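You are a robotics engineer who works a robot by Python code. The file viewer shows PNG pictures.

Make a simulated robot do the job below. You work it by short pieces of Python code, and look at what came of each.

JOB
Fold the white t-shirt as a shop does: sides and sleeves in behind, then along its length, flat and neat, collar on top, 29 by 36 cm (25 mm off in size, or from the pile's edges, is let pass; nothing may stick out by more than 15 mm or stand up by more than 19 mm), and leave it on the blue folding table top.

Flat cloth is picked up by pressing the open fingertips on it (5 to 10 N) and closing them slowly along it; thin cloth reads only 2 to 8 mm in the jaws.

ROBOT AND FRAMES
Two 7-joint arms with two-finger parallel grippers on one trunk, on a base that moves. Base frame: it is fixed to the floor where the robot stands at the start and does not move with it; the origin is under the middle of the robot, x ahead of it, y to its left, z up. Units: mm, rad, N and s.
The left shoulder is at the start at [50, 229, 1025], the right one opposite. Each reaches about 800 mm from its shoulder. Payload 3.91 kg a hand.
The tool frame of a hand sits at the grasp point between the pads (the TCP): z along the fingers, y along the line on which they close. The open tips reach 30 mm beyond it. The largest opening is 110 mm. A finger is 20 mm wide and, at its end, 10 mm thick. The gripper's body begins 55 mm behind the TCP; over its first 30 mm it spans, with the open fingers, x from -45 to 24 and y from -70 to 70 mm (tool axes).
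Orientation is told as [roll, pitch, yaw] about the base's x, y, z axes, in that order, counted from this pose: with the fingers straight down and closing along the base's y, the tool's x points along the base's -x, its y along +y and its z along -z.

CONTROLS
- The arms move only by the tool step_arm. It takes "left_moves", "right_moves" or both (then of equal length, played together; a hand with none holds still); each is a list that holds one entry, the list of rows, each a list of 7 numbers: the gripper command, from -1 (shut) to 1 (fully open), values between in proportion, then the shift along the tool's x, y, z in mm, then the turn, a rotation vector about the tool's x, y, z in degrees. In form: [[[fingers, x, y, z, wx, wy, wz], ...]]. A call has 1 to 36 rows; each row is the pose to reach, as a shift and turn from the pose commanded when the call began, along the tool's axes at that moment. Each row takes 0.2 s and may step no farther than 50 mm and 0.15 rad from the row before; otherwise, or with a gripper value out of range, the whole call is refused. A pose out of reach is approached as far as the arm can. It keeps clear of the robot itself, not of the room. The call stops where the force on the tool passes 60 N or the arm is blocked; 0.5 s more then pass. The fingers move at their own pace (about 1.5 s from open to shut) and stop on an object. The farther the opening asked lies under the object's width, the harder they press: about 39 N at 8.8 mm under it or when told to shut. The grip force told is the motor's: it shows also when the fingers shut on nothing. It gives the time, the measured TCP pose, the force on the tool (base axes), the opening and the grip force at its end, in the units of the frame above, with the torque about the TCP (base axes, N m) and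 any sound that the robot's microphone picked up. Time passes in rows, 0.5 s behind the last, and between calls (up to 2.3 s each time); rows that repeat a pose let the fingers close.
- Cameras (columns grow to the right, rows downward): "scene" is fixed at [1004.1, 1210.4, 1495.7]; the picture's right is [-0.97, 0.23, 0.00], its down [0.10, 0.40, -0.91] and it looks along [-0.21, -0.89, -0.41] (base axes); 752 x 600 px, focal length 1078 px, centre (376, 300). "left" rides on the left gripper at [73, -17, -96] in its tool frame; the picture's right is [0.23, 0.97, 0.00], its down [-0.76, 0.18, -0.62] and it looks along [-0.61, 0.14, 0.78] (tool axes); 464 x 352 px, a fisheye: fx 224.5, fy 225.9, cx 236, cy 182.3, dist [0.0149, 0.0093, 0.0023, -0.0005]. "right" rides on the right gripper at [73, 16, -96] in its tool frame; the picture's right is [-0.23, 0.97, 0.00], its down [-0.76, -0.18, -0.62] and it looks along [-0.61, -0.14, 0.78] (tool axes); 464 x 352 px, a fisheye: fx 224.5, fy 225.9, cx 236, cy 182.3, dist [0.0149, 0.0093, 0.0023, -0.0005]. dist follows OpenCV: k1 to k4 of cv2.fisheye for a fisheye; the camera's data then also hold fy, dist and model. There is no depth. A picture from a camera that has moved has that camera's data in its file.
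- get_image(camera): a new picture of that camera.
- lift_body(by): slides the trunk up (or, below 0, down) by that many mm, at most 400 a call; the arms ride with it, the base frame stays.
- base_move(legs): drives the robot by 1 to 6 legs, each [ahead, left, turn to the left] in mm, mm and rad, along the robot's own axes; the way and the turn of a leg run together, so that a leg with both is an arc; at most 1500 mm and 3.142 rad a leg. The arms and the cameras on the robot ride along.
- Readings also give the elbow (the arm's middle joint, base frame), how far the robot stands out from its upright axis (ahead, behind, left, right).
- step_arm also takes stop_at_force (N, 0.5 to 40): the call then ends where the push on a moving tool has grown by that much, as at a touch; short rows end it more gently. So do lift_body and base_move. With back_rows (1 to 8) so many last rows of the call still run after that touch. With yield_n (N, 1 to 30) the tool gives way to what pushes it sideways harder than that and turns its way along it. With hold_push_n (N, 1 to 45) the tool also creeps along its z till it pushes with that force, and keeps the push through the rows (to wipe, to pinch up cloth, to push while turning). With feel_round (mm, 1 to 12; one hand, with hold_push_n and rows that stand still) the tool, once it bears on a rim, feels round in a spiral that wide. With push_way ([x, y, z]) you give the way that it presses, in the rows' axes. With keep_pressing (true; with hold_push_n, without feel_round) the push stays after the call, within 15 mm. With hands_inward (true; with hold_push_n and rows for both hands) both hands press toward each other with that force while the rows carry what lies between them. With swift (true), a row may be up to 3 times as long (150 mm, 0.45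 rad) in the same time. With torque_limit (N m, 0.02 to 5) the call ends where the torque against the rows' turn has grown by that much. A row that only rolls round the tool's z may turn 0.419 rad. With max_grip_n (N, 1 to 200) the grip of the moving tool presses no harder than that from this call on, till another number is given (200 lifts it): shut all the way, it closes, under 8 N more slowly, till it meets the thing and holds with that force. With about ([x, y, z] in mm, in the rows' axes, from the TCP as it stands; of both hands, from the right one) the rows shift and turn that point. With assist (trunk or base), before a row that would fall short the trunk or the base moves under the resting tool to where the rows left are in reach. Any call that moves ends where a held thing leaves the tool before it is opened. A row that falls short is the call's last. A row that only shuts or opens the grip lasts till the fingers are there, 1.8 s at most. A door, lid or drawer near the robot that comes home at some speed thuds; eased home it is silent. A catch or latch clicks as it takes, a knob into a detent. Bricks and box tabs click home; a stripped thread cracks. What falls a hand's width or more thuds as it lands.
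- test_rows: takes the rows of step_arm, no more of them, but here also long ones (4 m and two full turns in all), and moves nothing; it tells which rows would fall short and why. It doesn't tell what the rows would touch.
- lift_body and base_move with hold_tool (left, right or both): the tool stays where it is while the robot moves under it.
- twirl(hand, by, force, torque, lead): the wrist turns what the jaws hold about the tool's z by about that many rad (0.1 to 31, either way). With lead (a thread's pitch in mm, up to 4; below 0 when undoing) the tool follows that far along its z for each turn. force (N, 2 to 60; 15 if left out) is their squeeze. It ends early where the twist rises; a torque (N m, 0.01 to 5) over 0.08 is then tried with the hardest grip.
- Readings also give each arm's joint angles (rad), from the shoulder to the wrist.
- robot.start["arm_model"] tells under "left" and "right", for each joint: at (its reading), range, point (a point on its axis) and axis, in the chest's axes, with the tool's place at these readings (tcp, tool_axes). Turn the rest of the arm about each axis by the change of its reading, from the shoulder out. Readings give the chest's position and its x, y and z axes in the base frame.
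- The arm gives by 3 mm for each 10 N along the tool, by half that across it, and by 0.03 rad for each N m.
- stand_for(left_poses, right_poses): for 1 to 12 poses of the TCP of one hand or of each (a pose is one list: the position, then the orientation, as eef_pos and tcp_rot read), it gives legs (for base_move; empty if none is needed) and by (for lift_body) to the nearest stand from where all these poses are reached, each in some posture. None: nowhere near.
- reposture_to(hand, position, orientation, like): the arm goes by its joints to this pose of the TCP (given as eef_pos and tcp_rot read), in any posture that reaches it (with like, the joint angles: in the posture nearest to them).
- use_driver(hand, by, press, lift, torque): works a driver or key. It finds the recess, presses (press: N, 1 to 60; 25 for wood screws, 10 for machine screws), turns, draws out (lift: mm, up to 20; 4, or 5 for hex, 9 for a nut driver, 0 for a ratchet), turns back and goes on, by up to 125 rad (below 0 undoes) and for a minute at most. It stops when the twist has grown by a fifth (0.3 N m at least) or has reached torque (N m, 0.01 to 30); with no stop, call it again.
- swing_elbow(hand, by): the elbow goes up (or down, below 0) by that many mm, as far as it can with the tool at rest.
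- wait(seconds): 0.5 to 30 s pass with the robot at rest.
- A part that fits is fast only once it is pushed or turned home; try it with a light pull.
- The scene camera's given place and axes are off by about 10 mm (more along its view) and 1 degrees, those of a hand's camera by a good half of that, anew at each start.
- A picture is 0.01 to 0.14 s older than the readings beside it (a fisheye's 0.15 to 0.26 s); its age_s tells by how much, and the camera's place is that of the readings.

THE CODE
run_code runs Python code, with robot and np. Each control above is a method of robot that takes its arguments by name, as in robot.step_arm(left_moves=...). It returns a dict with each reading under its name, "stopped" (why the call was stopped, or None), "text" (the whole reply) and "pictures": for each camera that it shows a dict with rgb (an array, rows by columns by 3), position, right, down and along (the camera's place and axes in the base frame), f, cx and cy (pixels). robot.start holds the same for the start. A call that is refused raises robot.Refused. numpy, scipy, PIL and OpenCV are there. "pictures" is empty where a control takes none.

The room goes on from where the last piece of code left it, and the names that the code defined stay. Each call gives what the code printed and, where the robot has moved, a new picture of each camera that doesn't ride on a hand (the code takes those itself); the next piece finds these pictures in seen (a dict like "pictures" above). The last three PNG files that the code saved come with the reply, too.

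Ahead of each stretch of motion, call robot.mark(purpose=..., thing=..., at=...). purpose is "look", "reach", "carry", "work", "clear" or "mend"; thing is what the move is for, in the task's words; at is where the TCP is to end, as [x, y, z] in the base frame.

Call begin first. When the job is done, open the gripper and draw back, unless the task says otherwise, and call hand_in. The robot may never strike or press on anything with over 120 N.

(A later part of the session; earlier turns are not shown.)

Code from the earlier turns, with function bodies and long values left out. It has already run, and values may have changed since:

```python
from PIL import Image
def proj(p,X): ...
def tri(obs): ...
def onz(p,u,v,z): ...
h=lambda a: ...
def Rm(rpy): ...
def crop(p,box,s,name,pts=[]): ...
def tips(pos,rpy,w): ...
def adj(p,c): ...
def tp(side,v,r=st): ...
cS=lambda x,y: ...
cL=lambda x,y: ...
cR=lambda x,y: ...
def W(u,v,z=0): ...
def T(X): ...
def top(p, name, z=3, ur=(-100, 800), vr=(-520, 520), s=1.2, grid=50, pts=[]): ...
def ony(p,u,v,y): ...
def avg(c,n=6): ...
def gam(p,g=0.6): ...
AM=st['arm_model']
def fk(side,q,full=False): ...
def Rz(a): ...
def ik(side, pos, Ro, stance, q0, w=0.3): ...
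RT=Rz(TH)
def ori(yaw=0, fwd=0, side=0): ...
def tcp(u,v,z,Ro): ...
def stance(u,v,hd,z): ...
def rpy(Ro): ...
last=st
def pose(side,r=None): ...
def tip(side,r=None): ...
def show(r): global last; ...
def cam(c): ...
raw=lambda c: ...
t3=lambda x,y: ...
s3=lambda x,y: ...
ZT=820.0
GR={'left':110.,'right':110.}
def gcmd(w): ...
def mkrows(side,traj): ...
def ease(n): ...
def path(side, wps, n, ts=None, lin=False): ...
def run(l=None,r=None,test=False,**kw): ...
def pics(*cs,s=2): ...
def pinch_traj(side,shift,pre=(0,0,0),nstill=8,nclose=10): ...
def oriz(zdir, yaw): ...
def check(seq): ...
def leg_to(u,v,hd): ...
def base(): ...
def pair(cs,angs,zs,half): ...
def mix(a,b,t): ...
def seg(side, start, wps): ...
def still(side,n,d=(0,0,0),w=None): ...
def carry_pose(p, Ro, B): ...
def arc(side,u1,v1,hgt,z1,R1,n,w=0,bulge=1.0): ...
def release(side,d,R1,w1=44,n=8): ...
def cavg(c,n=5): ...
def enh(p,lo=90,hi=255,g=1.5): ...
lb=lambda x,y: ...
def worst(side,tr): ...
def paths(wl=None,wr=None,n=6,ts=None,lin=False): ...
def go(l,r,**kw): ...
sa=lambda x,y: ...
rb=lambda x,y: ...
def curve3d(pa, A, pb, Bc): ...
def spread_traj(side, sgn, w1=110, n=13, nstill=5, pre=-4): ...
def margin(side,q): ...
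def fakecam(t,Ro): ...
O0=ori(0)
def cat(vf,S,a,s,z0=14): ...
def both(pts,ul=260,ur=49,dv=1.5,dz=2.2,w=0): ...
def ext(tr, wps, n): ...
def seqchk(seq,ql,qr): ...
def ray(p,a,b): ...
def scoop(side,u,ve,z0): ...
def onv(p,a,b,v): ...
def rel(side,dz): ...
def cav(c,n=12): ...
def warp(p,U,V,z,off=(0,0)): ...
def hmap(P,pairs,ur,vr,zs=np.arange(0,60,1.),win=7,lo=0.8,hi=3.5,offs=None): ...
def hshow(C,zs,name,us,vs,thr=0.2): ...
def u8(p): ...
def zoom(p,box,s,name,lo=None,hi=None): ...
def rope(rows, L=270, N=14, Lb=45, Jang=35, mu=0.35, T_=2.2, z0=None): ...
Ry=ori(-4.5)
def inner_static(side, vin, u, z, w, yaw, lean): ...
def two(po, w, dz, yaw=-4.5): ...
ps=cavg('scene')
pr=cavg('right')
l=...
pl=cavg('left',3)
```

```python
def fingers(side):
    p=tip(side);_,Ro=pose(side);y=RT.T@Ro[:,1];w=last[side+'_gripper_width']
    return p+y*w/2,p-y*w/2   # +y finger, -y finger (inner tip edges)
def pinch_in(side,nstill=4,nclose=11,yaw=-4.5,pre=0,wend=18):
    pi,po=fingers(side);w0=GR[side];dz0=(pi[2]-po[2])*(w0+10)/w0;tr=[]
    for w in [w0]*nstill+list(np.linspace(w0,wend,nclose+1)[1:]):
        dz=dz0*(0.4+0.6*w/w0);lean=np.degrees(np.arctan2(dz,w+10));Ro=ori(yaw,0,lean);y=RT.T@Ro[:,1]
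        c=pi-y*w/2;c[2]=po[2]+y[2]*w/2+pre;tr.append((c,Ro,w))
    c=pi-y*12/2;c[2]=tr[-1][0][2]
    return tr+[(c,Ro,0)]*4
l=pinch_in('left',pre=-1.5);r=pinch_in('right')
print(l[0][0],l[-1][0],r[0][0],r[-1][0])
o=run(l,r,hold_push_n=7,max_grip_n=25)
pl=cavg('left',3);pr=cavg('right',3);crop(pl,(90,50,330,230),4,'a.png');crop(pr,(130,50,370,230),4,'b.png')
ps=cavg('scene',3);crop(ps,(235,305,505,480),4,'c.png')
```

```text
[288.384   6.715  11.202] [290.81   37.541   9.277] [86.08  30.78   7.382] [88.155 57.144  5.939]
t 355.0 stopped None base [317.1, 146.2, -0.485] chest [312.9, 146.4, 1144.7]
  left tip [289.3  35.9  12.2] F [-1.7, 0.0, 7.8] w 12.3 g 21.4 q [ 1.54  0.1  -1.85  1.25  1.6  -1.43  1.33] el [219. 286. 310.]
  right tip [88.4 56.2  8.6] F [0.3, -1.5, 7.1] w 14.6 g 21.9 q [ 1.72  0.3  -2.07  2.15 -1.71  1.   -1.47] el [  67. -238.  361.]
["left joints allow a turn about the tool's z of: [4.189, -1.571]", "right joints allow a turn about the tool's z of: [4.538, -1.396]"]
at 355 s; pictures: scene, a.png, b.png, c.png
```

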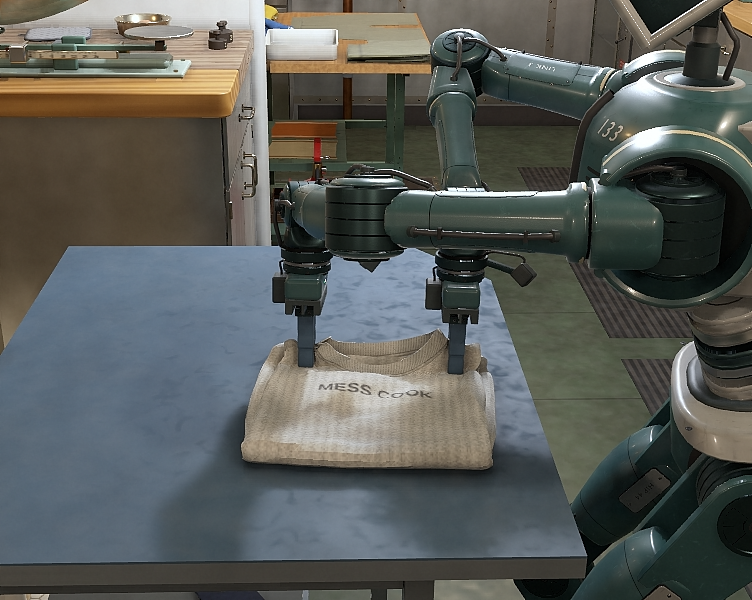

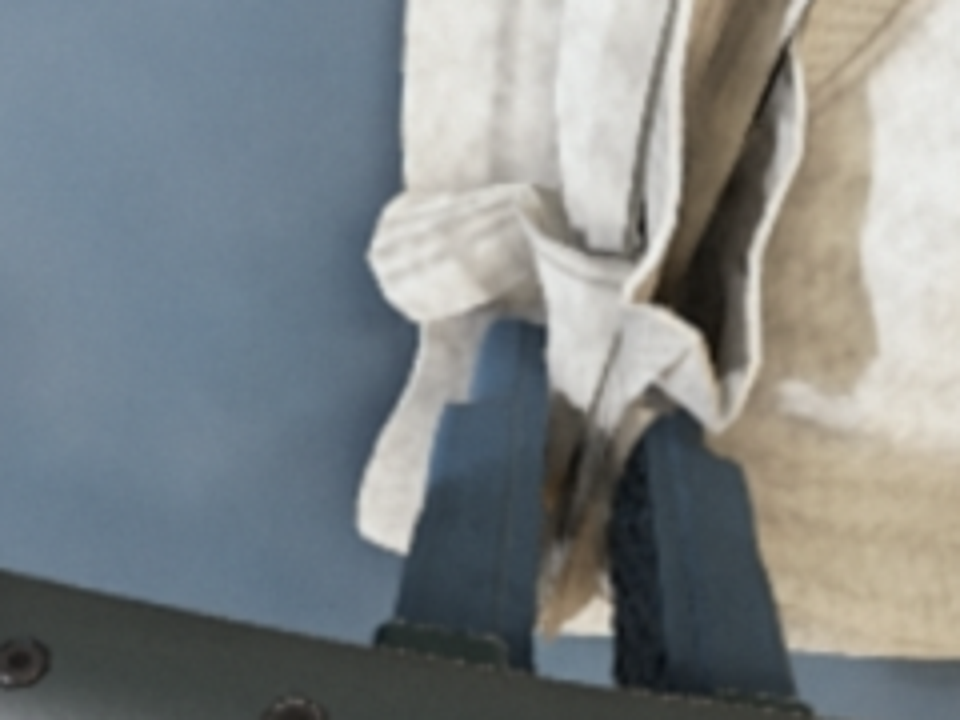

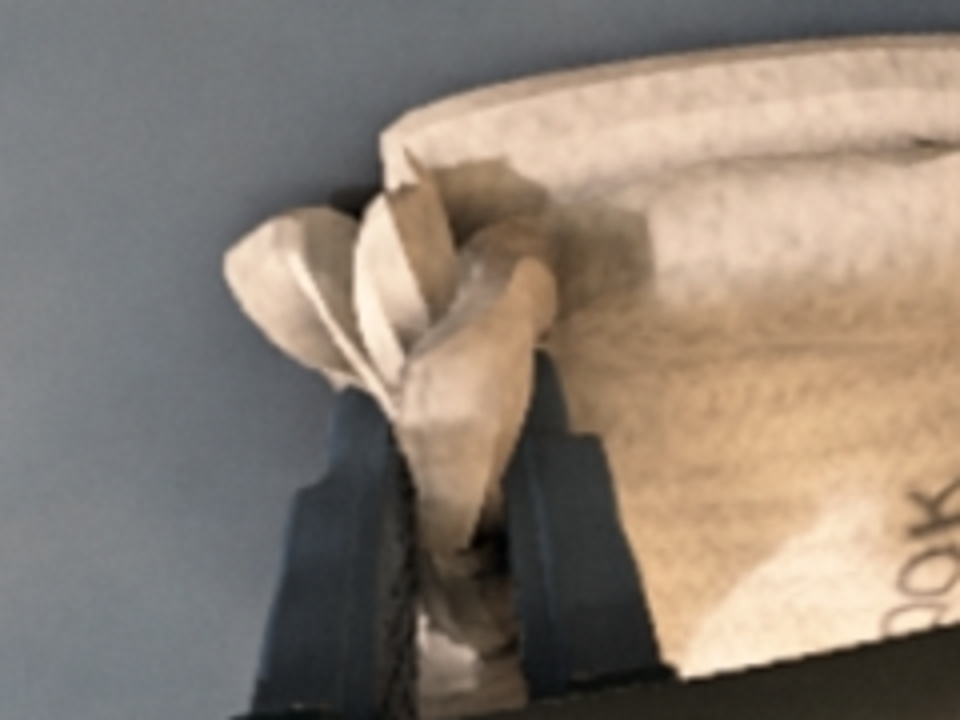

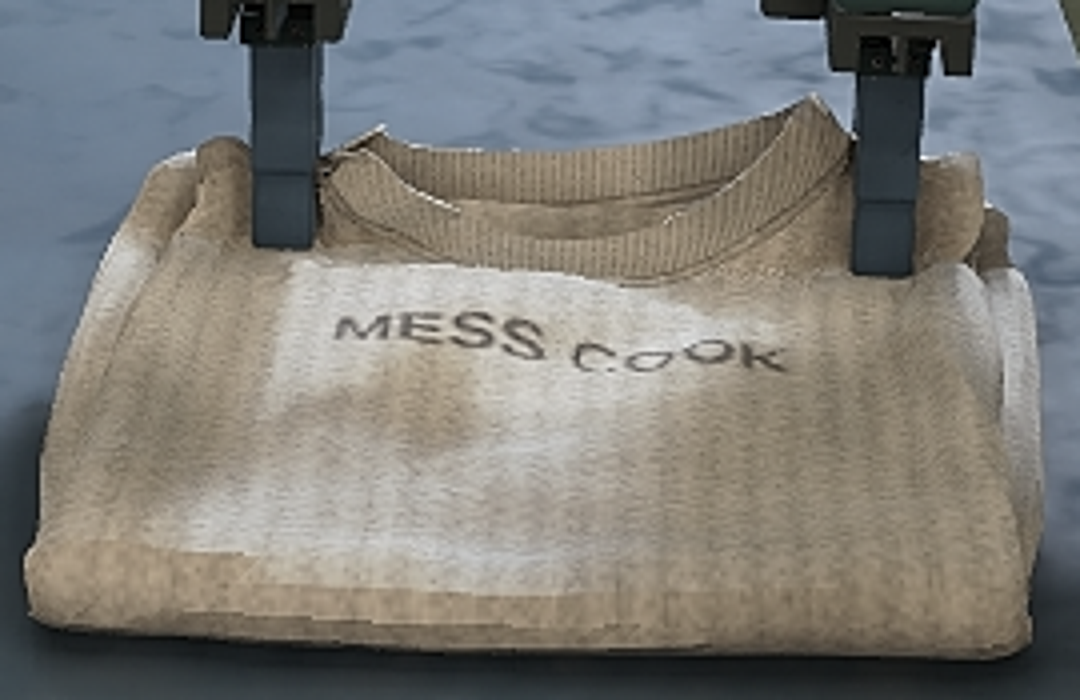

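```python
for nm,(a,b),z in [('counter corner',(231,90),900),('counter corner',(231,90),1000),('counter left',(0,93),900),('bench corner',(436,62),820),('bench leg',(397,190),0),('mat',(518,168),0),('mat2',(610,337),0),('table r far',(68,246),820),('table r near',(400,246),820)]:
    print(nm,T(onz(ps,a,b,z)).round())
ql=np.array(last['left_joint angles']);qr=np.array(last['right_joint angles'])
seqchk([((-188,148,-15,1145),(290,88,46,150,0)),((-188,148,-15,1145),(290,88,46,290,0)),((-188,148,-15,1280),(290,88,46,290,0)),((-188,148,-15,1280),(290,88,46,180,0))],ql,qr)
print()
for st in [(-230,380,-10),(-250,450,-5),(-280,480,-3),(-195,400,-15)]:
    seqchk([((*st,1250),(275,73,200,150,-15)),((*st,1200),(275,73,320,20,-30)),((*st,1200),(275,73,320,20,-55))],ql,qr)
```

```text
counter corner [  498. -1297.    80.]
counter corner [ 457. -861.  180.]
counter left [ 1051. -1272.    80.]
bench corner [  -73. -2020.     0.]
bench leg [  -33. -3251.  -820.]
mat [ -628. -3573.  -820.]
mat2 [ -629. -1735.  -820.]
table r far [ 716. -449.    0.]
table r near [ 134. -435.    0.]
(-188, 148, -15) (46, 150, 0) [ 1.75  0.27 -1.68  1.44  1.75 -1.54  1.42] 0.0 [225. 340. 376.] | [ 1.98  0.35 -1.77  2.17 -1.27  1.31 -1.66] 0.0 [  43. -243.  441.]
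(-188, 148, -15) (46, 290, 0) [ 1.96  0.21 -1.55  1.25  1.9  -1.78  1.34] 0.0 [206. 326. 441.] | [ 2.18  0.39 -1.53  1.99 -0.94  1.58 -1.78] 0.0 [   9. -244.  494.]
(-188, 148, -15) (46, 290, 0) [ 1.75  0.27 -1.67  1.44  1.75 -1.55  1.42] 0.0 [225. 340. 513.] | [ 1.97  0.36 -1.75  2.17 -1.27  1.34 -1.66] 0.0 [  43. -245.  573.]
(-188, 148, -15) (46, 180, 0) [ 1.58  0.26 -1.78  1.43  1.61 -1.37  1.43] 0.0 [229. 335. 459.] | [ 1.77  0.29 -1.96  2.17 -1.6   1.19 -1.56] 0.0 [  70. -233.  511.]

(-230, 380, -10) (200, 150, -15) [ 1.49  0.03 -1.68  1.1   1.64 -1.19  1.22] 0.0 [162. 532. 403.] | [ 1.91  0.37 -2.15  2.17 -1.56  1.28 -1.62] 0.0 [ 40.   2. 518.]
(-230, 380, -10) (320, 20, -30) [ 1.27  0.53 -1.67  1.47  1.6  -0.83  1.03] 0.0 [144. 687. 295.] | [ 1.63 -0.25 -2.18  1.66 -1.49  1.47 -1.46] 0.0 [ 88. 186. 385.]
(-230, 380, -10) (320, 20, -55) [ 0.91  0.64 -1.32  1.43  1.93 -0.67  0.45] 0.0 [ 94. 727. 224.] | [ 1.34 -0.35 -2.13  1.36 -1.65  1.96 -1.5 ] 17.7 [ 71. 219. 303.]
(-250, 450, -5) (200, 150, -15) [ 1.43 -0.35 -1.57  0.59  1.59 -1.2   1.  ] 19.4 [ 89. 524. 389.] | [ 1.99  0.69 -2.31  2.23 -1.64  1.27 -1.77] 0.0 [ -5.  13. 520.]
(-250, 450, -5) (320, 20, -30) [ 1.21  0.15 -1.54  1.08  1.58 -0.94  0.92] 0.0 [111. 674. 272.] | [ 1.67  0.03 -2.24  1.85 -1.59  1.42 -1.45] 0.0 [ 89. 196. 398.]
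(-250, 450, -5) (320, 20, -55) [ 0.94  0.27 -1.25  1.1   1.82 -0.78  0.44] 0.0 [ 74. 715. 206.] | [ 1.54 -0.26 -2.35  1.52 -1.46  1.75 -1.47] 0.0 [ 82. 285. 355.]
(-280, 480, -3) (200, 150, -15) [ 1.41 -0.35 -1.57  0.62  1.57 -1.07  1.  ] 59.4 [ 56. 566. 385.] | [ 2.01  0.81 -2.34  2.16 -1.65  1.29 -1.92] 0.0 [-44.  24. 513.]
(-280, 480, -3) (320, 20, -30) [ 1.22 -0.11 -1.49  0.66  1.67 -1.    0.69] 0.0 [ 66. 636. 276.] | [ 1.68  0.16 -2.27  1.84 -1.63  1.41 -1.54] 0.0 [ 64. 197. 401.]
(-280, 480, -3) (320, 20, -55) [ 1.    0.03 -1.2   0.74  1.88 -0.86  0.27] 0.0 [ 46. 681. 219.] | [ 1.55 -0.14 -2.37  1.54 -1.52  1.74 -1.53] 0.0 [ 65. 289. 360.]
(-195, 400, -15) (200, 150, -15) [ 1.51  0.13 -1.7   1.3   1.58 -1.16  1.43] 0.0 [217. 548. 407.] | [ 1.92  0.35 -2.16  2.24 -1.59  1.27 -1.61] 0.0 [ 43.   4. 522.]
(-195, 400, -15) (320, 20, -30) [ 1.29  0.63 -1.74  1.68  1.45 -0.76  1.28] 0.0 [198. 705. 304.] | [ 1.64 -0.28 -2.18  1.76 -1.52  1.46 -1.4 ] 0.0 [104. 189. 388.]
(-195, 400, -15) (320, 20, -55) [ 0.9   0.78 -1.41  1.64  1.82 -0.5   0.64] 0.0 [146. 756. 237.] | [ 1.33 -0.35 -2.13  1.5  -1.67  1.96 -1.44] 21.4 [ 91. 213. 301.]
at 355 s; pictures: none, as the robot has not moved
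```

```python
robot.mark(purpose='mend',thing='white t-shirt: lift the packet to turn it over',at=tcp(291,30,300,O0).tolist())
wl=[((290,50,100),ori(-3,0,5),0),((291,46,220),ori(-1,0,2),0),((291,30,302),O0,0)]
wr=[((88.5,64,97),ori(-3,0,5),0),((89,52,216),ori(-1,0,2),0),((89,33,298),O0,0)]
l,r=paths(wl,wr,12)
o=go(l,r)
pl=cavg('left',3);pr=cavg('right',3)
im=Image.new('RGB',(464*2*2,352*2))
im.paste(Image.fromarray(pl['rgb']).resize((928,704),Image.BICUBIC),(0,0));im.paste(Image.fromarray(pr['rgb']).resize((928,704),Image.BICUBIC),(928,0));im.save('h.png')
ps=cavg('scene',3);crop(ps,(225,130,525,440),3,'c.png')
```

```text
every row is in reach
t 358.5 stopped None base [317.1, 146.2, -0.485] chest [313.6, 145.9, 1143.9]
  left tip [292.1  31.4 298.3] F [-0.2, 0.5, -0.6] w 11.2 g 21.7 q [ 1.97  0.15 -1.55  1.16  1.9  -1.8   1.31] el [199. 307. 444.]
  right tip [ 91.2  33.9 294.9] F [0.2, 0.6, -0.9] w 14.0 g 22.1 q [ 2.2   0.41 -1.55  1.96 -0.93  1.6  -1.84] el [  -2. -251.  496.]
["left joints allow a turn about the tool's z of: [4.363, -1.745]", "right joints allow a turn about the tool's z of: [5.411, -1.396]"]
at 359 s; pictures: scene, h.png, c.png
```

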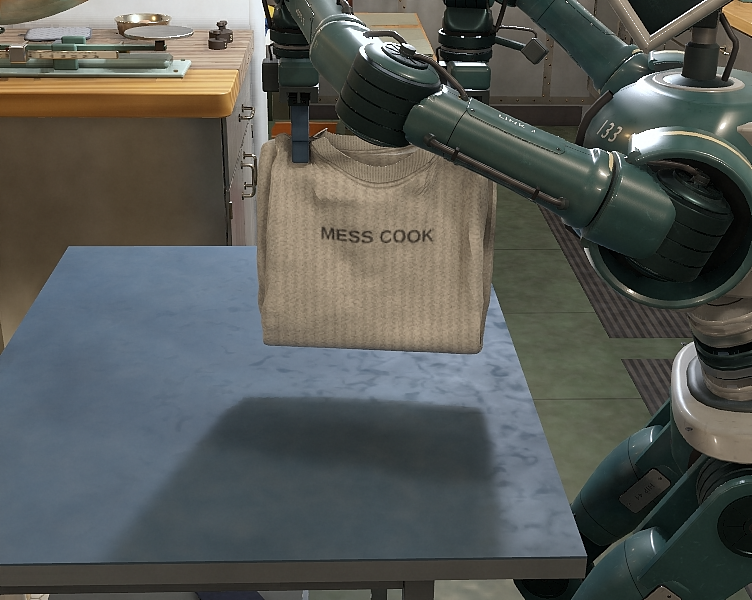

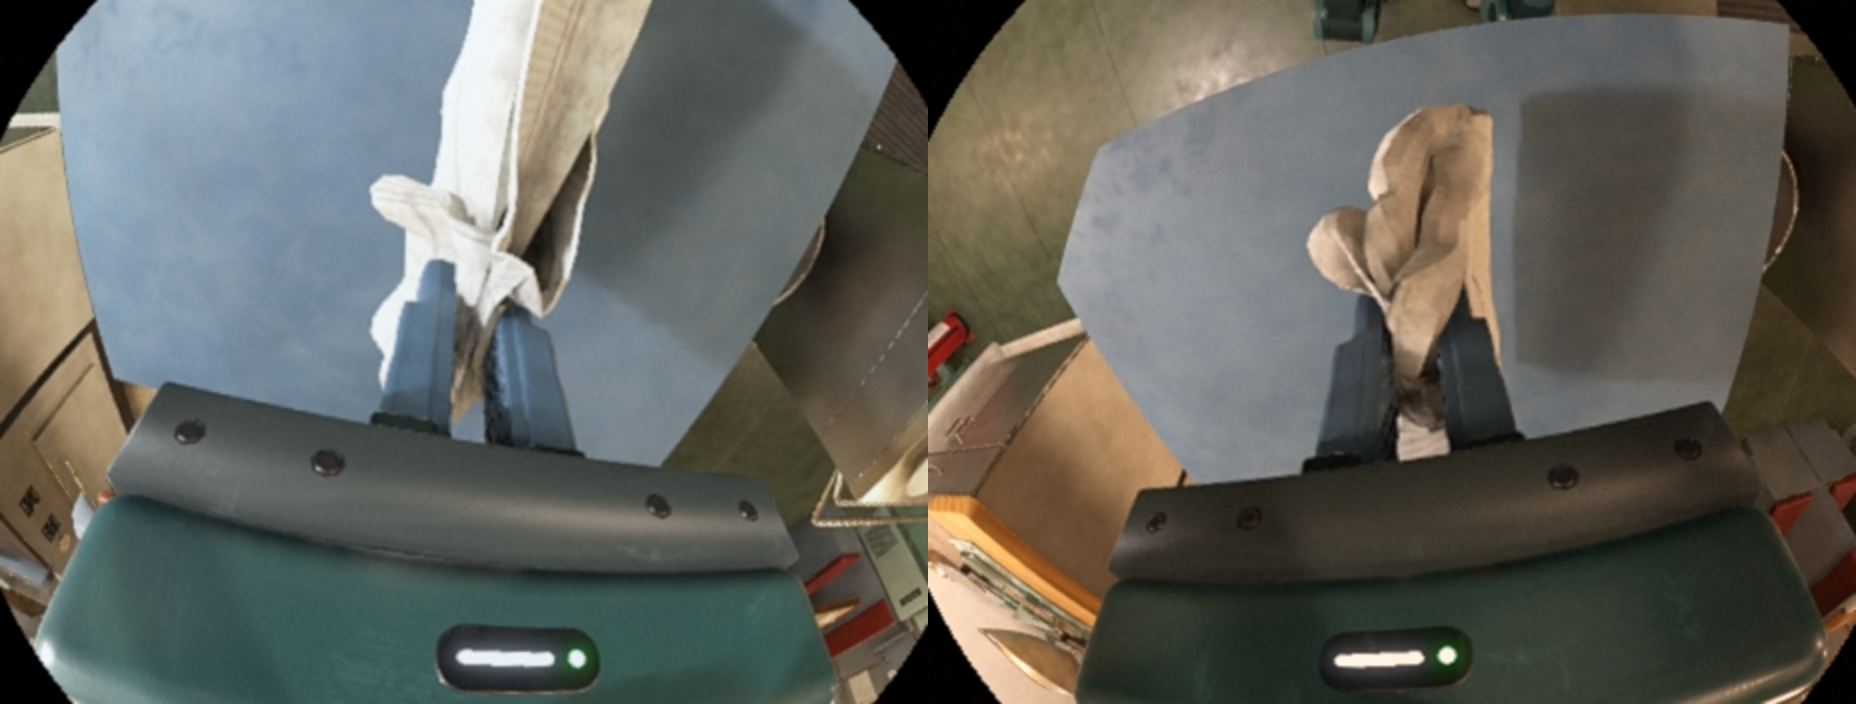

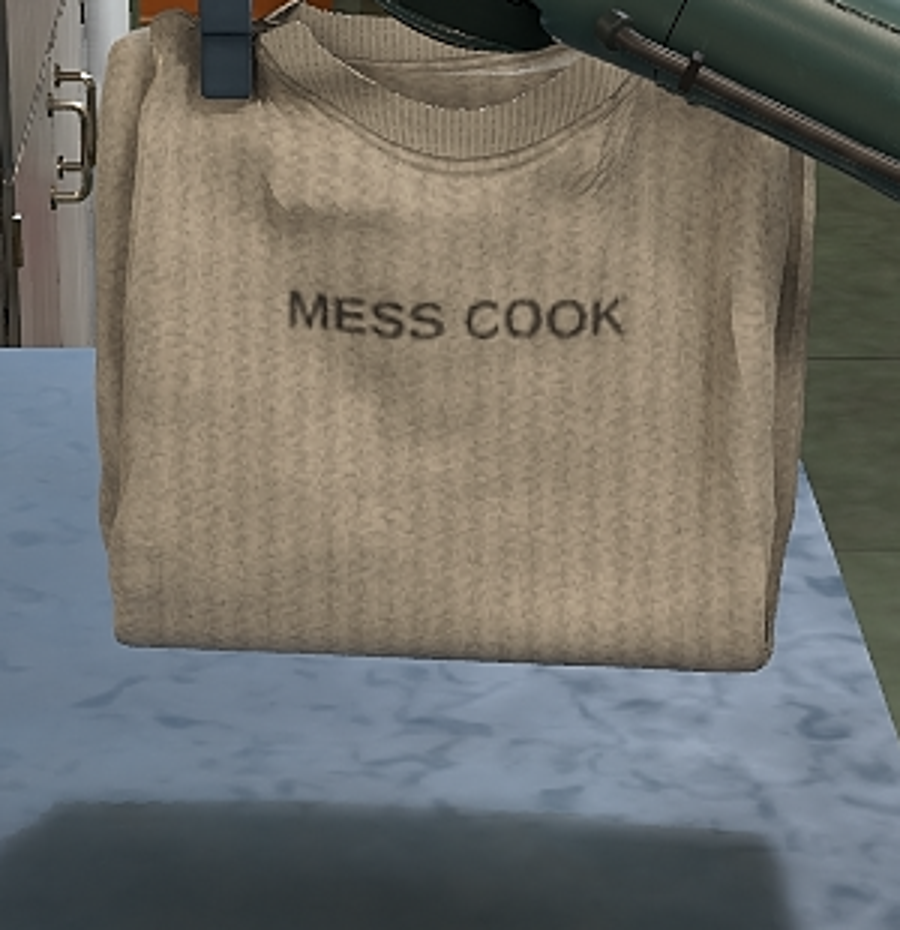

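```python
crop(pr,(180,35,320,190),6,'a.png')
for a,b in [(281,58),(275,55),(265,53),(255,54)]:
    X,e=tri([(pr,a,b),(ps,480,350)]);print((a,b),T(X).round(),e)
print(T(pr['position']))
for a,b in [(282,58),(283,100),(285,170),(222,85),(235,65)]:
    print((a,b),[T(onz(pr,a,b,ZT+z)).round() for z in (60,120,180)])
print(onv(ps,480,352,60),onv(ps,265,345,60))
```

```text
(281, 58) [ 68. 106.  66.] [(np.float64(0.1), np.float64(-2.6)), (np.float64(-3.2), np.float64(-0.6))]
(275, 55) [65. 98. 62.] [(np.float64(0.0), np.float64(-1.2)), (np.float64(-1.5), np.float64(-0.3))]
(265, 53) [61. 84. 54.] [(np.float64(0.0), np.float64(-0.4)), (np.float64(-0.4), np.float64(-0.1))]
(255, 54) [60. 68. 46.] [(np.float64(-0.0), np.float64(-0.9)), (np.float64(-1.1), np.float64(-0.2))]
[ 13.312  48.084 424.049]
(282, 58) [array([ 74., 108.,  60.]), array([ 64.,  98., 120.]), array([ 54.,  88., 180.])]
(283, 100) [array([144.,  99.,  60.]), array([123.,  90., 120.]), array([101.,  82., 180.])]
(285, 170) [array([290.,  86.,  60.]), array([244.,  79., 120.]), array([199.,  73., 180.])]
(222, 85) [array([98.,  5., 60.]), array([ 84.,  12., 120.]), array([ 70.,  19., 180.])]
(235, 65) [array([70., 33., 60.]), array([ 61.,  36., 120.]), array([ 52.,  38., 180.])]
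[57. 60. 39.] [341.9  60.   53.2]
at 359 s; pictures: a.png
```

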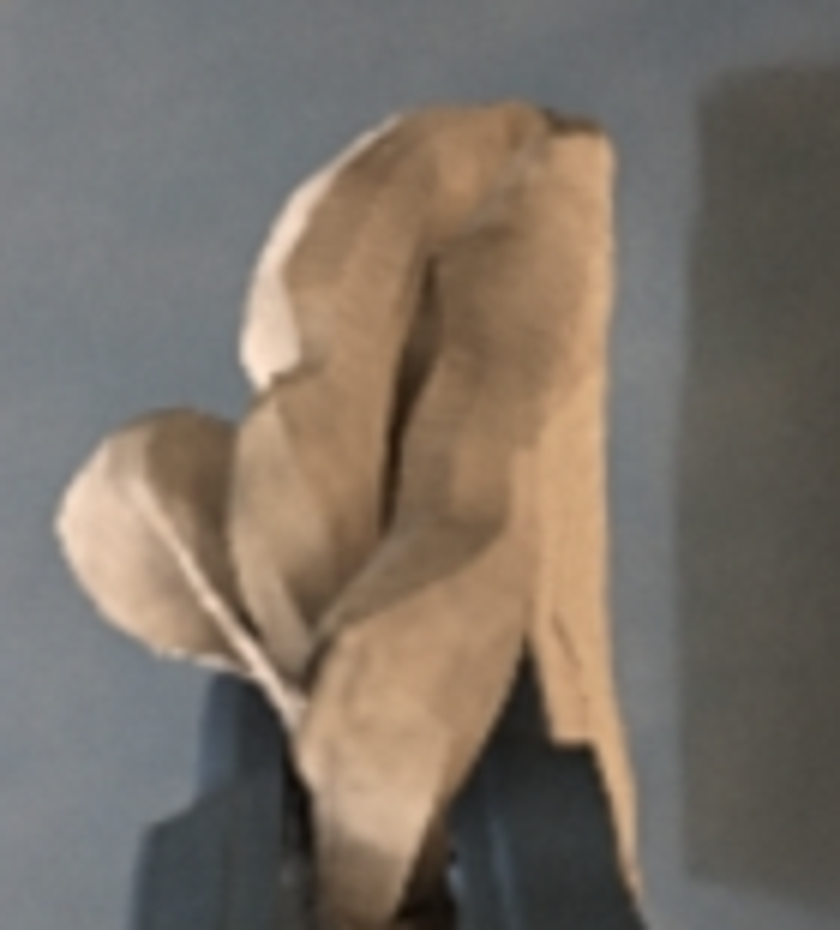

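```python
robot.mark(purpose='mend',thing='white t-shirt: carry the packet past the right edge to draw it in face down',at=tcp(292,-525,188,O0).tolist())
o=robot.base_move(legs=[leg_to(-188,-409,-15.4)]);show(o)
if not o['stopped']:
    pr=cavg('right',3);Image.fromarray(pr['rgb']).resize((928,704),Image.BICUBIC).save('a.png')
    ps=cavg('scene',3);crop(ps,(225,30,525,340),3,'c.png')
```

```text
t 364.0 stopped None base [201.8, -392.3, -0.487] chest [200.1, -393.1, 1143.8]
  left tip [ 296.  -523.1  298.1] F [-0.3, 0.3, -0.2] w 11.2 g 21.5 q [ 1.97  0.15 -1.55  1.16  1.9  -1.8   1.31] el [ 205. -246.  444.]
  right tip [  94.8 -519.2  294.7] F [0.0, 0.6, -0.6] w 14.0 g 22.1 q [ 2.2   0.41 -1.55  1.97 -0.93  1.6  -1.84] el [   0. -803.  495.]
at 365 s; pictures: scene, a.png, c.png
```

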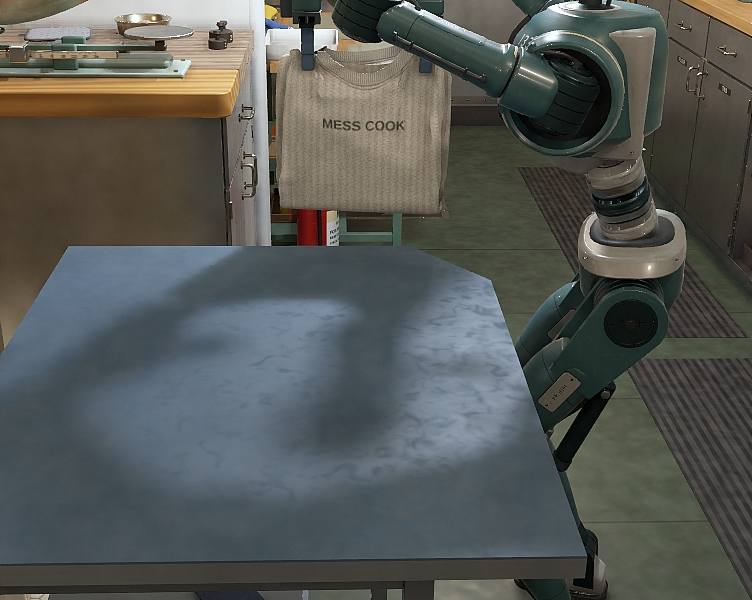

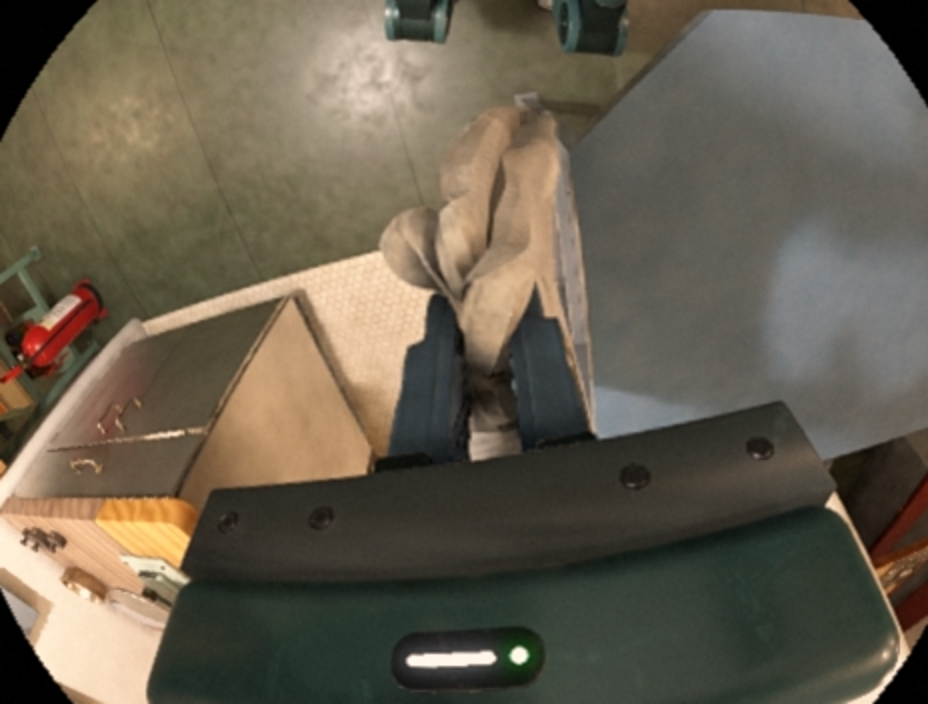

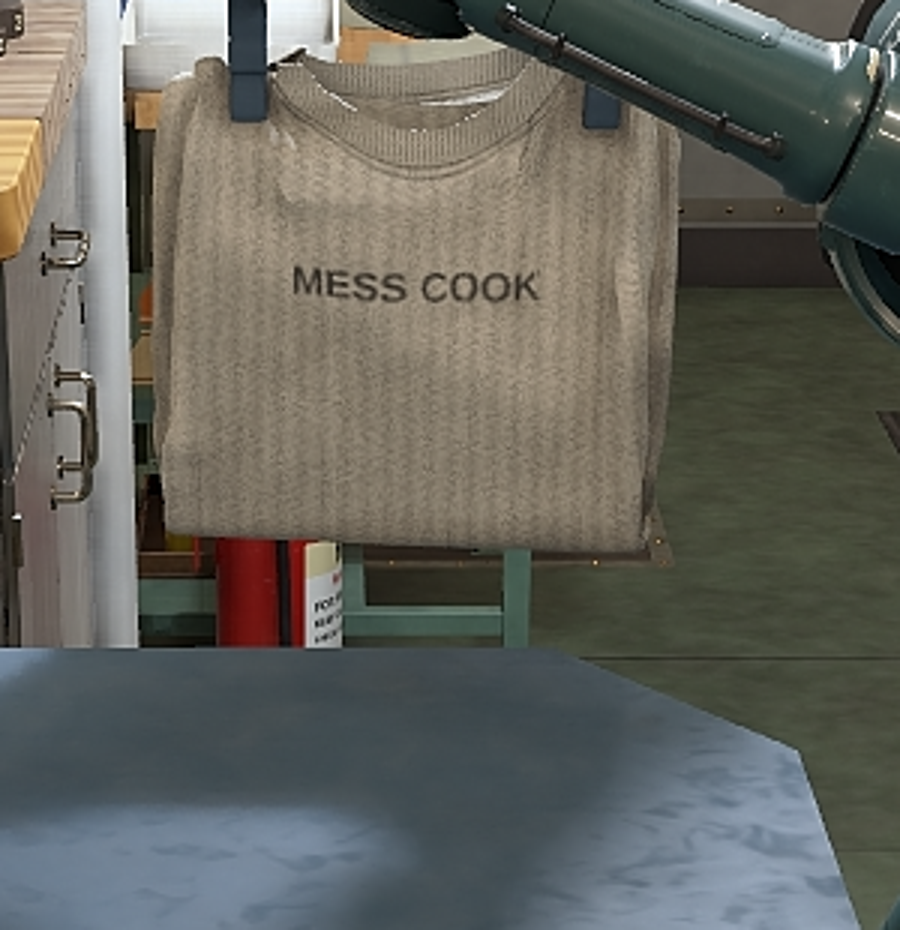

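```python
robot.mark(purpose='mend',thing='white t-shirt: draw the packet in over the edge, face down',at=tcp(272,185,184,O0).tolist())
l,r=paths([((296,-522,184),O0,0)],[((94.5,-519,180.5),O0,0)],6)
o=go(l,r)
o=robot.base_move(legs=[leg_to(-210,300,-15)]);show(o)
pr=cavg('right',3);Image.fromarray(pr['rgb']).resize((928,704),Image.BICUBIC).save('a.png')
ps=cavg('scene',3);crop(ps,(225,200,545,500),3,'c.png')
```

```text
every row is in reach
t 367.0 stopped None base [201.8, -392.4, -0.487] chest [200.1, -393.5, 1143.9]
  left tip [ 296.  -522.1  184.6] F [-0.3, 0.5, -0.3] w 11.2 g 22.1 q [ 1.8   0.22 -1.64  1.35  1.79 -1.6   1.4 ] el [ 224. -231.  391.]
  right tip [  95.2 -519.6  180.9] F [0.1, 0.5, -0.7] w 14.0 g 21.9 q [ 2.04  0.4  -1.73  2.14 -1.19  1.38 -1.74] el [  28. -807.  452.]
["left joints allow a turn about the tool's z of: [4.363, -1.571]", "right joints allow a turn about the tool's z of: [5.411, -1.396]"]
t 373.6 stopped None base [330.2, 306.3, -0.473] chest [332.2, 306.5, 1144.0]
  left tip [276.4 198.1 184.5] F [-0.3, 0.5, -0.5] w 11.2 g 21.4 q [ 1.8   0.22 -1.64  1.35  1.79 -1.6   1.4 ] el [200. 489. 391.]
  right tip [ 75.7 197.  181. ] F [0.0, 0.7, -0.5] w 14.0 g 22.6 q [ 2.04  0.4  -1.73  2.15 -1.19  1.38 -1.74] el [ 14. -92. 452.]
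at 374 s; pictures: scene, a.png, c.png
```

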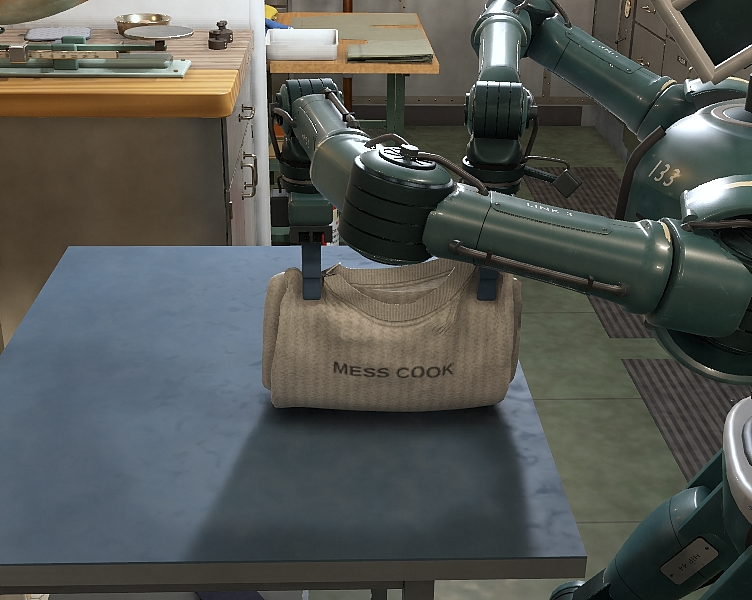

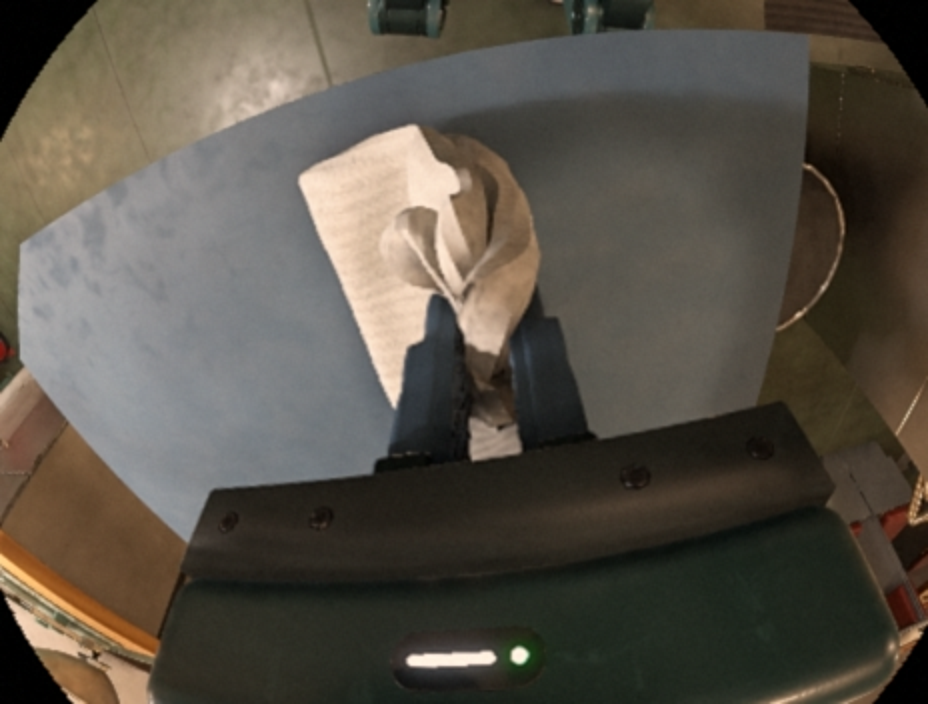

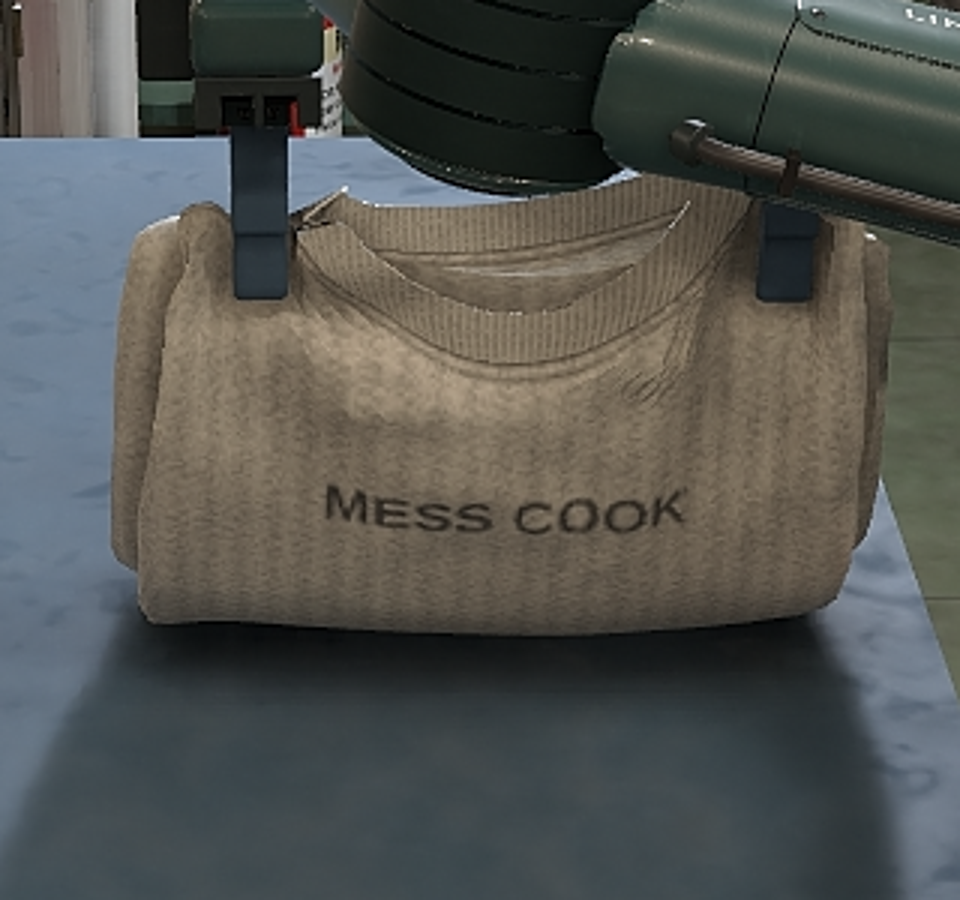

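```python
print(tip('left'),tip('right'),base(),GR)
for a,b in [(150,90),(197,204),(208,63)]: print(T(onz(pr,a,b,ZT+12)).round())
ql=np.array(last['left_joint angles']);qr=np.array(last['right_joint angles'])
for st in [(-210,300,-15),(-215,400,-12)]:
    seqchk([((*st,1145),(276,75,250,140,-8)),((*st,1145),(276,75,305,70,-18)),((*st,1145),(276,75,335,18,-25)),((*st,1145),(276,75,335,18,0)),((*st,1145),(276,75,400,18,0))],ql,qr)
print(AM['left']['range'],AM['right']['range'])
```

```text
[276.353 198.135 184.5  ] [ 75.692 197.002 181.   ] [-209.1  307.1  -14.7] {'left': 0.0, 'right': 0.0}
[48. 77. 12.]
[270.  76.  12.]
[ 35. 165.  12.]
(-210, 300, -15) (250, 140, -8) [ 1.7   0.53 -1.65  1.65  1.71 -1.42  1.38] 0.0 [200. 571. 360.] | [ 2.    0.05 -1.79  1.98 -1.24  1.38 -1.58] 0.0 [ 54.  -5. 450.]
(-210, 300, -15) (305, 70, -18) [ 1.54  0.81 -1.68  1.83  1.61 -1.15  1.26] 0.0 [172. 653. 316.] | [ 1.89 -0.31 -1.92  1.72 -1.28  1.41 -1.51] 0.0 [ 75. 102. 410.]
(-210, 300, -15) (335, 18, -25) [ 1.4   0.95 -1.7   1.84  1.6  -0.94  1.1 ] 0.0 [147. 690. 289.] | [ 1.24 -0.35 -1.69  1.51 -1.85  1.96 -1.52] 7.7 [ 71. 117. 232.]
(-210, 300, -15) (335, 18, 0) [ 1.55  0.67 -1.82  1.73  1.51 -1.32  1.34] 0.0 [190. 613. 314.] | [ 1.18 -0.08 -1.56  1.81 -1.95  1.7  -1.54] 0.0 [ 65.  36. 207.]
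(-210, 300, -15) (400, 18, 0) [ 1.56  0.86 -1.84  1.83  1.49 -1.31  1.24] 0.0 [164. 667. 318.] | [ 1.17 -0.29 -1.58  1.6  -1.96  1.69 -1.54] 0.0 [ 66. 101. 210.]
(-215, 400, -12) (250, 140, -8) [ 1.69  0.12 -1.64  1.26  1.73 -1.42  1.33] 0.0 [187. 568. 359.] | [ 2.01  0.44 -1.87  2.2  -1.31  1.4  -1.69] 0.0 [ 20.  -2. 443.]
(-215, 400, -12) (305, 70, -18) [ 1.53  0.42 -1.66  1.55  1.62 -1.16  1.32] 0.0 [189. 659. 312.] | [ 1.88  0.06 -1.97  2.02 -1.41  1.41 -1.5 ] 0.0 [ 78. 103. 413.]
(-215, 400, -12) (335, 18, -25) [ 1.4   0.57 -1.68  1.62  1.56 -0.97  1.23] 0.0 [175. 705. 277.] | [ 1.77 -0.17 -2.06  1.83 -1.44  1.45 -1.44] 0.0 [ 93. 172. 374.]
(-215, 400, -12) (335, 18, 0) [ 1.53  0.28 -1.79  1.41  1.57 -1.33  1.35] 0.0 [192. 615. 308.] | [ 1.73  0.19 -2.02  2.07 -1.63  1.13 -1.49] 0.0 [ 77.  63. 367.]
(-215, 400, -12) (400, 18, 0) [ 1.55  0.48 -1.82  1.58  1.55 -1.32  1.32] 0.0 [186. 676. 314.] | [ 1.7  -0.02 -1.96  1.92 -1.58  1.16 -1.43] 0.0 [ 92. 125. 357.]
[[-1.15192, 2.96706], [-0.40143, 2.56563], [-2.56563, 2.56563], [0.03491, 2.51327], [-2.86234, 2.86234], [-2.00713, 2.00713], [-3.00197, 3.00197]] [[-1.15192, 2.96706], [-0.40143, 2.56563], [-2.56563, 2.56563], [0.03491, 2.51327], [-2.86234, 2.86234], [-2.00713, 2.00713], [-3.00197, 3.00197]]
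at 374 s; pictures: none, as the robot has not moved
```

```python
robot.mark(purpose='mend',thing='white t-shirt: lay the packet face down',at=tcp(276,340,27,ori(0,0,-25)).tolist())
o=robot.base_move(legs=[leg_to(-213,410,-12)],hold_tool='both');show(o)
pts=[(252,142,-8),(308,75,-18),(340,25,-25)]
wl=[((276,v,z+2),ori(0,0,t),0) for v,z,t in pts];wr=[((75.5,v,z-2),ori(0,0,t),0) for v,z,t in pts]
l,r=paths(wl,wr,10)
o=go(l,r)
pl=cavg('left',3);pr=cavg('right',3)
def hh(pl,pr,name='h.png'):
    im=Image.new('RGB',(464*2*2,352*2))
    im.paste(Image.fromarray(pl['rgb']).resize((928,704),Image.BICUBIC),(0,0));im.paste(Image.fromarray(pr['rgb']).resize((928,704),Image.BICUBIC),(928,0));im.save(name)
hh(pl,pr)
ps=cavg('scene',3);crop(ps,(225,280,565,540),3,'c.png')
```

```text
t 376.7 stopped None base [347.8, 404.2, -0.423] chest [349.5, 407.6, 1143.2]
  left tip [276.  199.  184.1] F [-0.3, 0.4, -0.3] w 11.2 g 21.6 q [ 1.76 -0.26 -1.6   0.72  1.75 -1.65  1.21] el [147. 470. 377.]
  right tip [ 75.7 197.1 180.5] F [-0.2, 0.5, -0.6] w 14.0 g 21.6 q [ 2.05  0.82 -1.78  2.26 -1.24  1.48 -1.97] el [-53. -73. 423.]
every row is in reach
t 379.9 stopped None base [347.8, 404.4, -0.423] chest [349.4, 408.3, 1141.1]
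  left tip [275.9 340.3  26.6] F [-0.7, 0.4, 1.5] w 11.2 g 21.5 q [ 1.39  0.55 -1.62  1.63  1.55 -1.01  1.25] el [176. 713. 271.]
  right tip [ 75.  340.3  23.5] F [-0.3, 0.3, 0.9] w 13.2 g 22.4 q [ 1.76 -0.13 -2.03  1.87 -1.45  1.48 -1.43] el [ 97. 172. 371.]
["left joints allow a turn about the tool's z of: [4.189, -1.745]", "right joints allow a turn about the tool's z of: [4.538, -1.571]"]
at 385 s; pictures: scene, h.png, c.png
```

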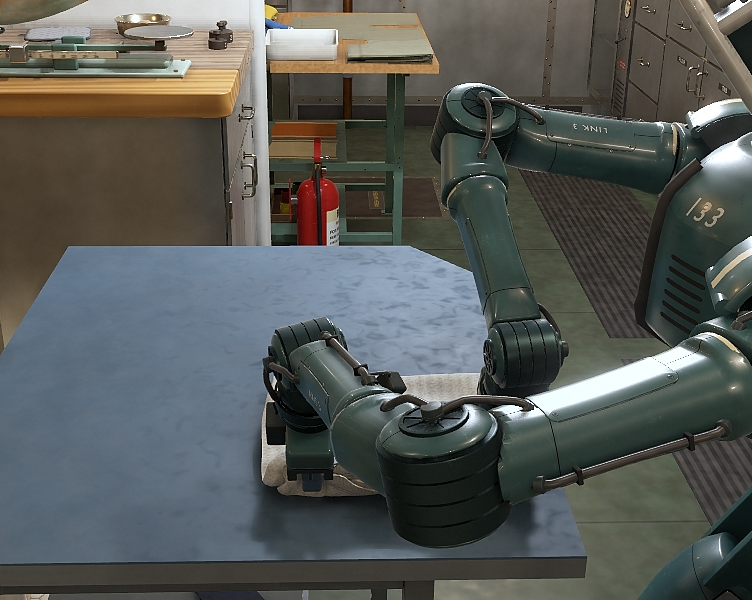

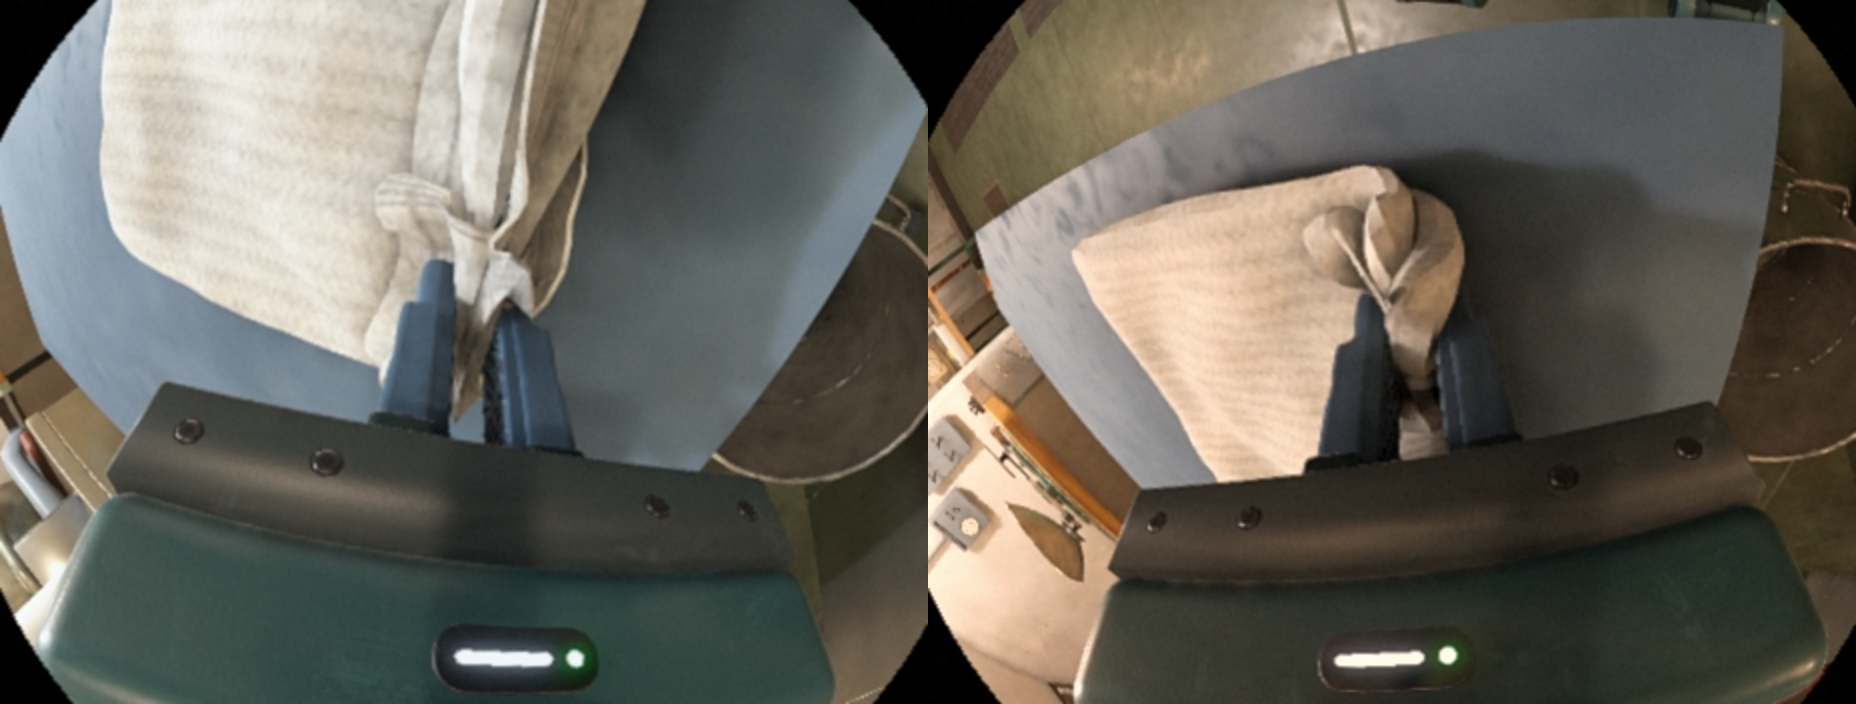

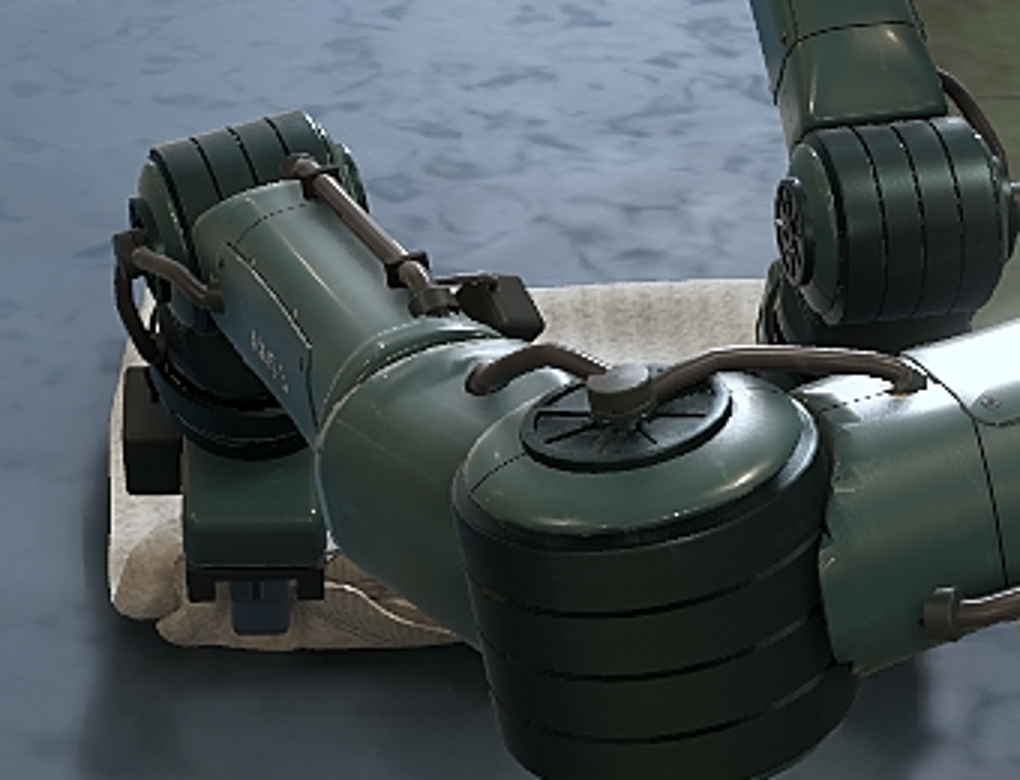

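```python
def open_from(side,steps):
    pi,po=fingers(side);tr=[]
    for w,t,dz in steps:
        Ro=ori(0,0,t);y=RT.T@Ro[:,1];tr.append((po+[0,0,dz]+y*w/2,Ro,w))
    return tr
st=[(22,-23,1),(34,-19,2),(47,-15,2),(60,-11,2),(72,-8,2),(72,-8,2)]
l=open_from('left',st);r=open_from('right',st)
print(fingers('left'),l[-1][0])
o=go(l,r)
pl=cavg('left',3);pr=cavg('right',3);crop(pl,(130,0,370,230),4,'a.png');crop(pr,(130,30,370,250),4,'b.png')
```

```text
(array([275.89 , 345.395,  24.242]), array([275.914, 335.242,  28.972])) [275.914 370.892  25.961]
every row is in reach
t 390.2 stopped None base [347.8, 404.4, -0.423] chest [349.3, 408.2, 1143.3]
  left tip [276.  370.7  25.8] F [-0.2, 0.4, 0.0] w 71.7 g 0.2 q [ 1.49  0.46 -1.72  1.58  1.53 -1.25  1.33] el [187. 684. 298.]
  right tip [ 74.4 369.6  22.7] F [-0.5, 0.4, 0.0] w 72.2 g 0.1 q [ 1.74  0.01 -1.98  1.96 -1.54  1.28 -1.44] el [ 95. 130. 366.]
["left joints allow a turn about the tool's z of: [4.189, -1.571]", "right joints allow a turn about the tool's z of: [4.363, -1.571]"]
at 391 s; pictures: scene, a.png, b.png
```

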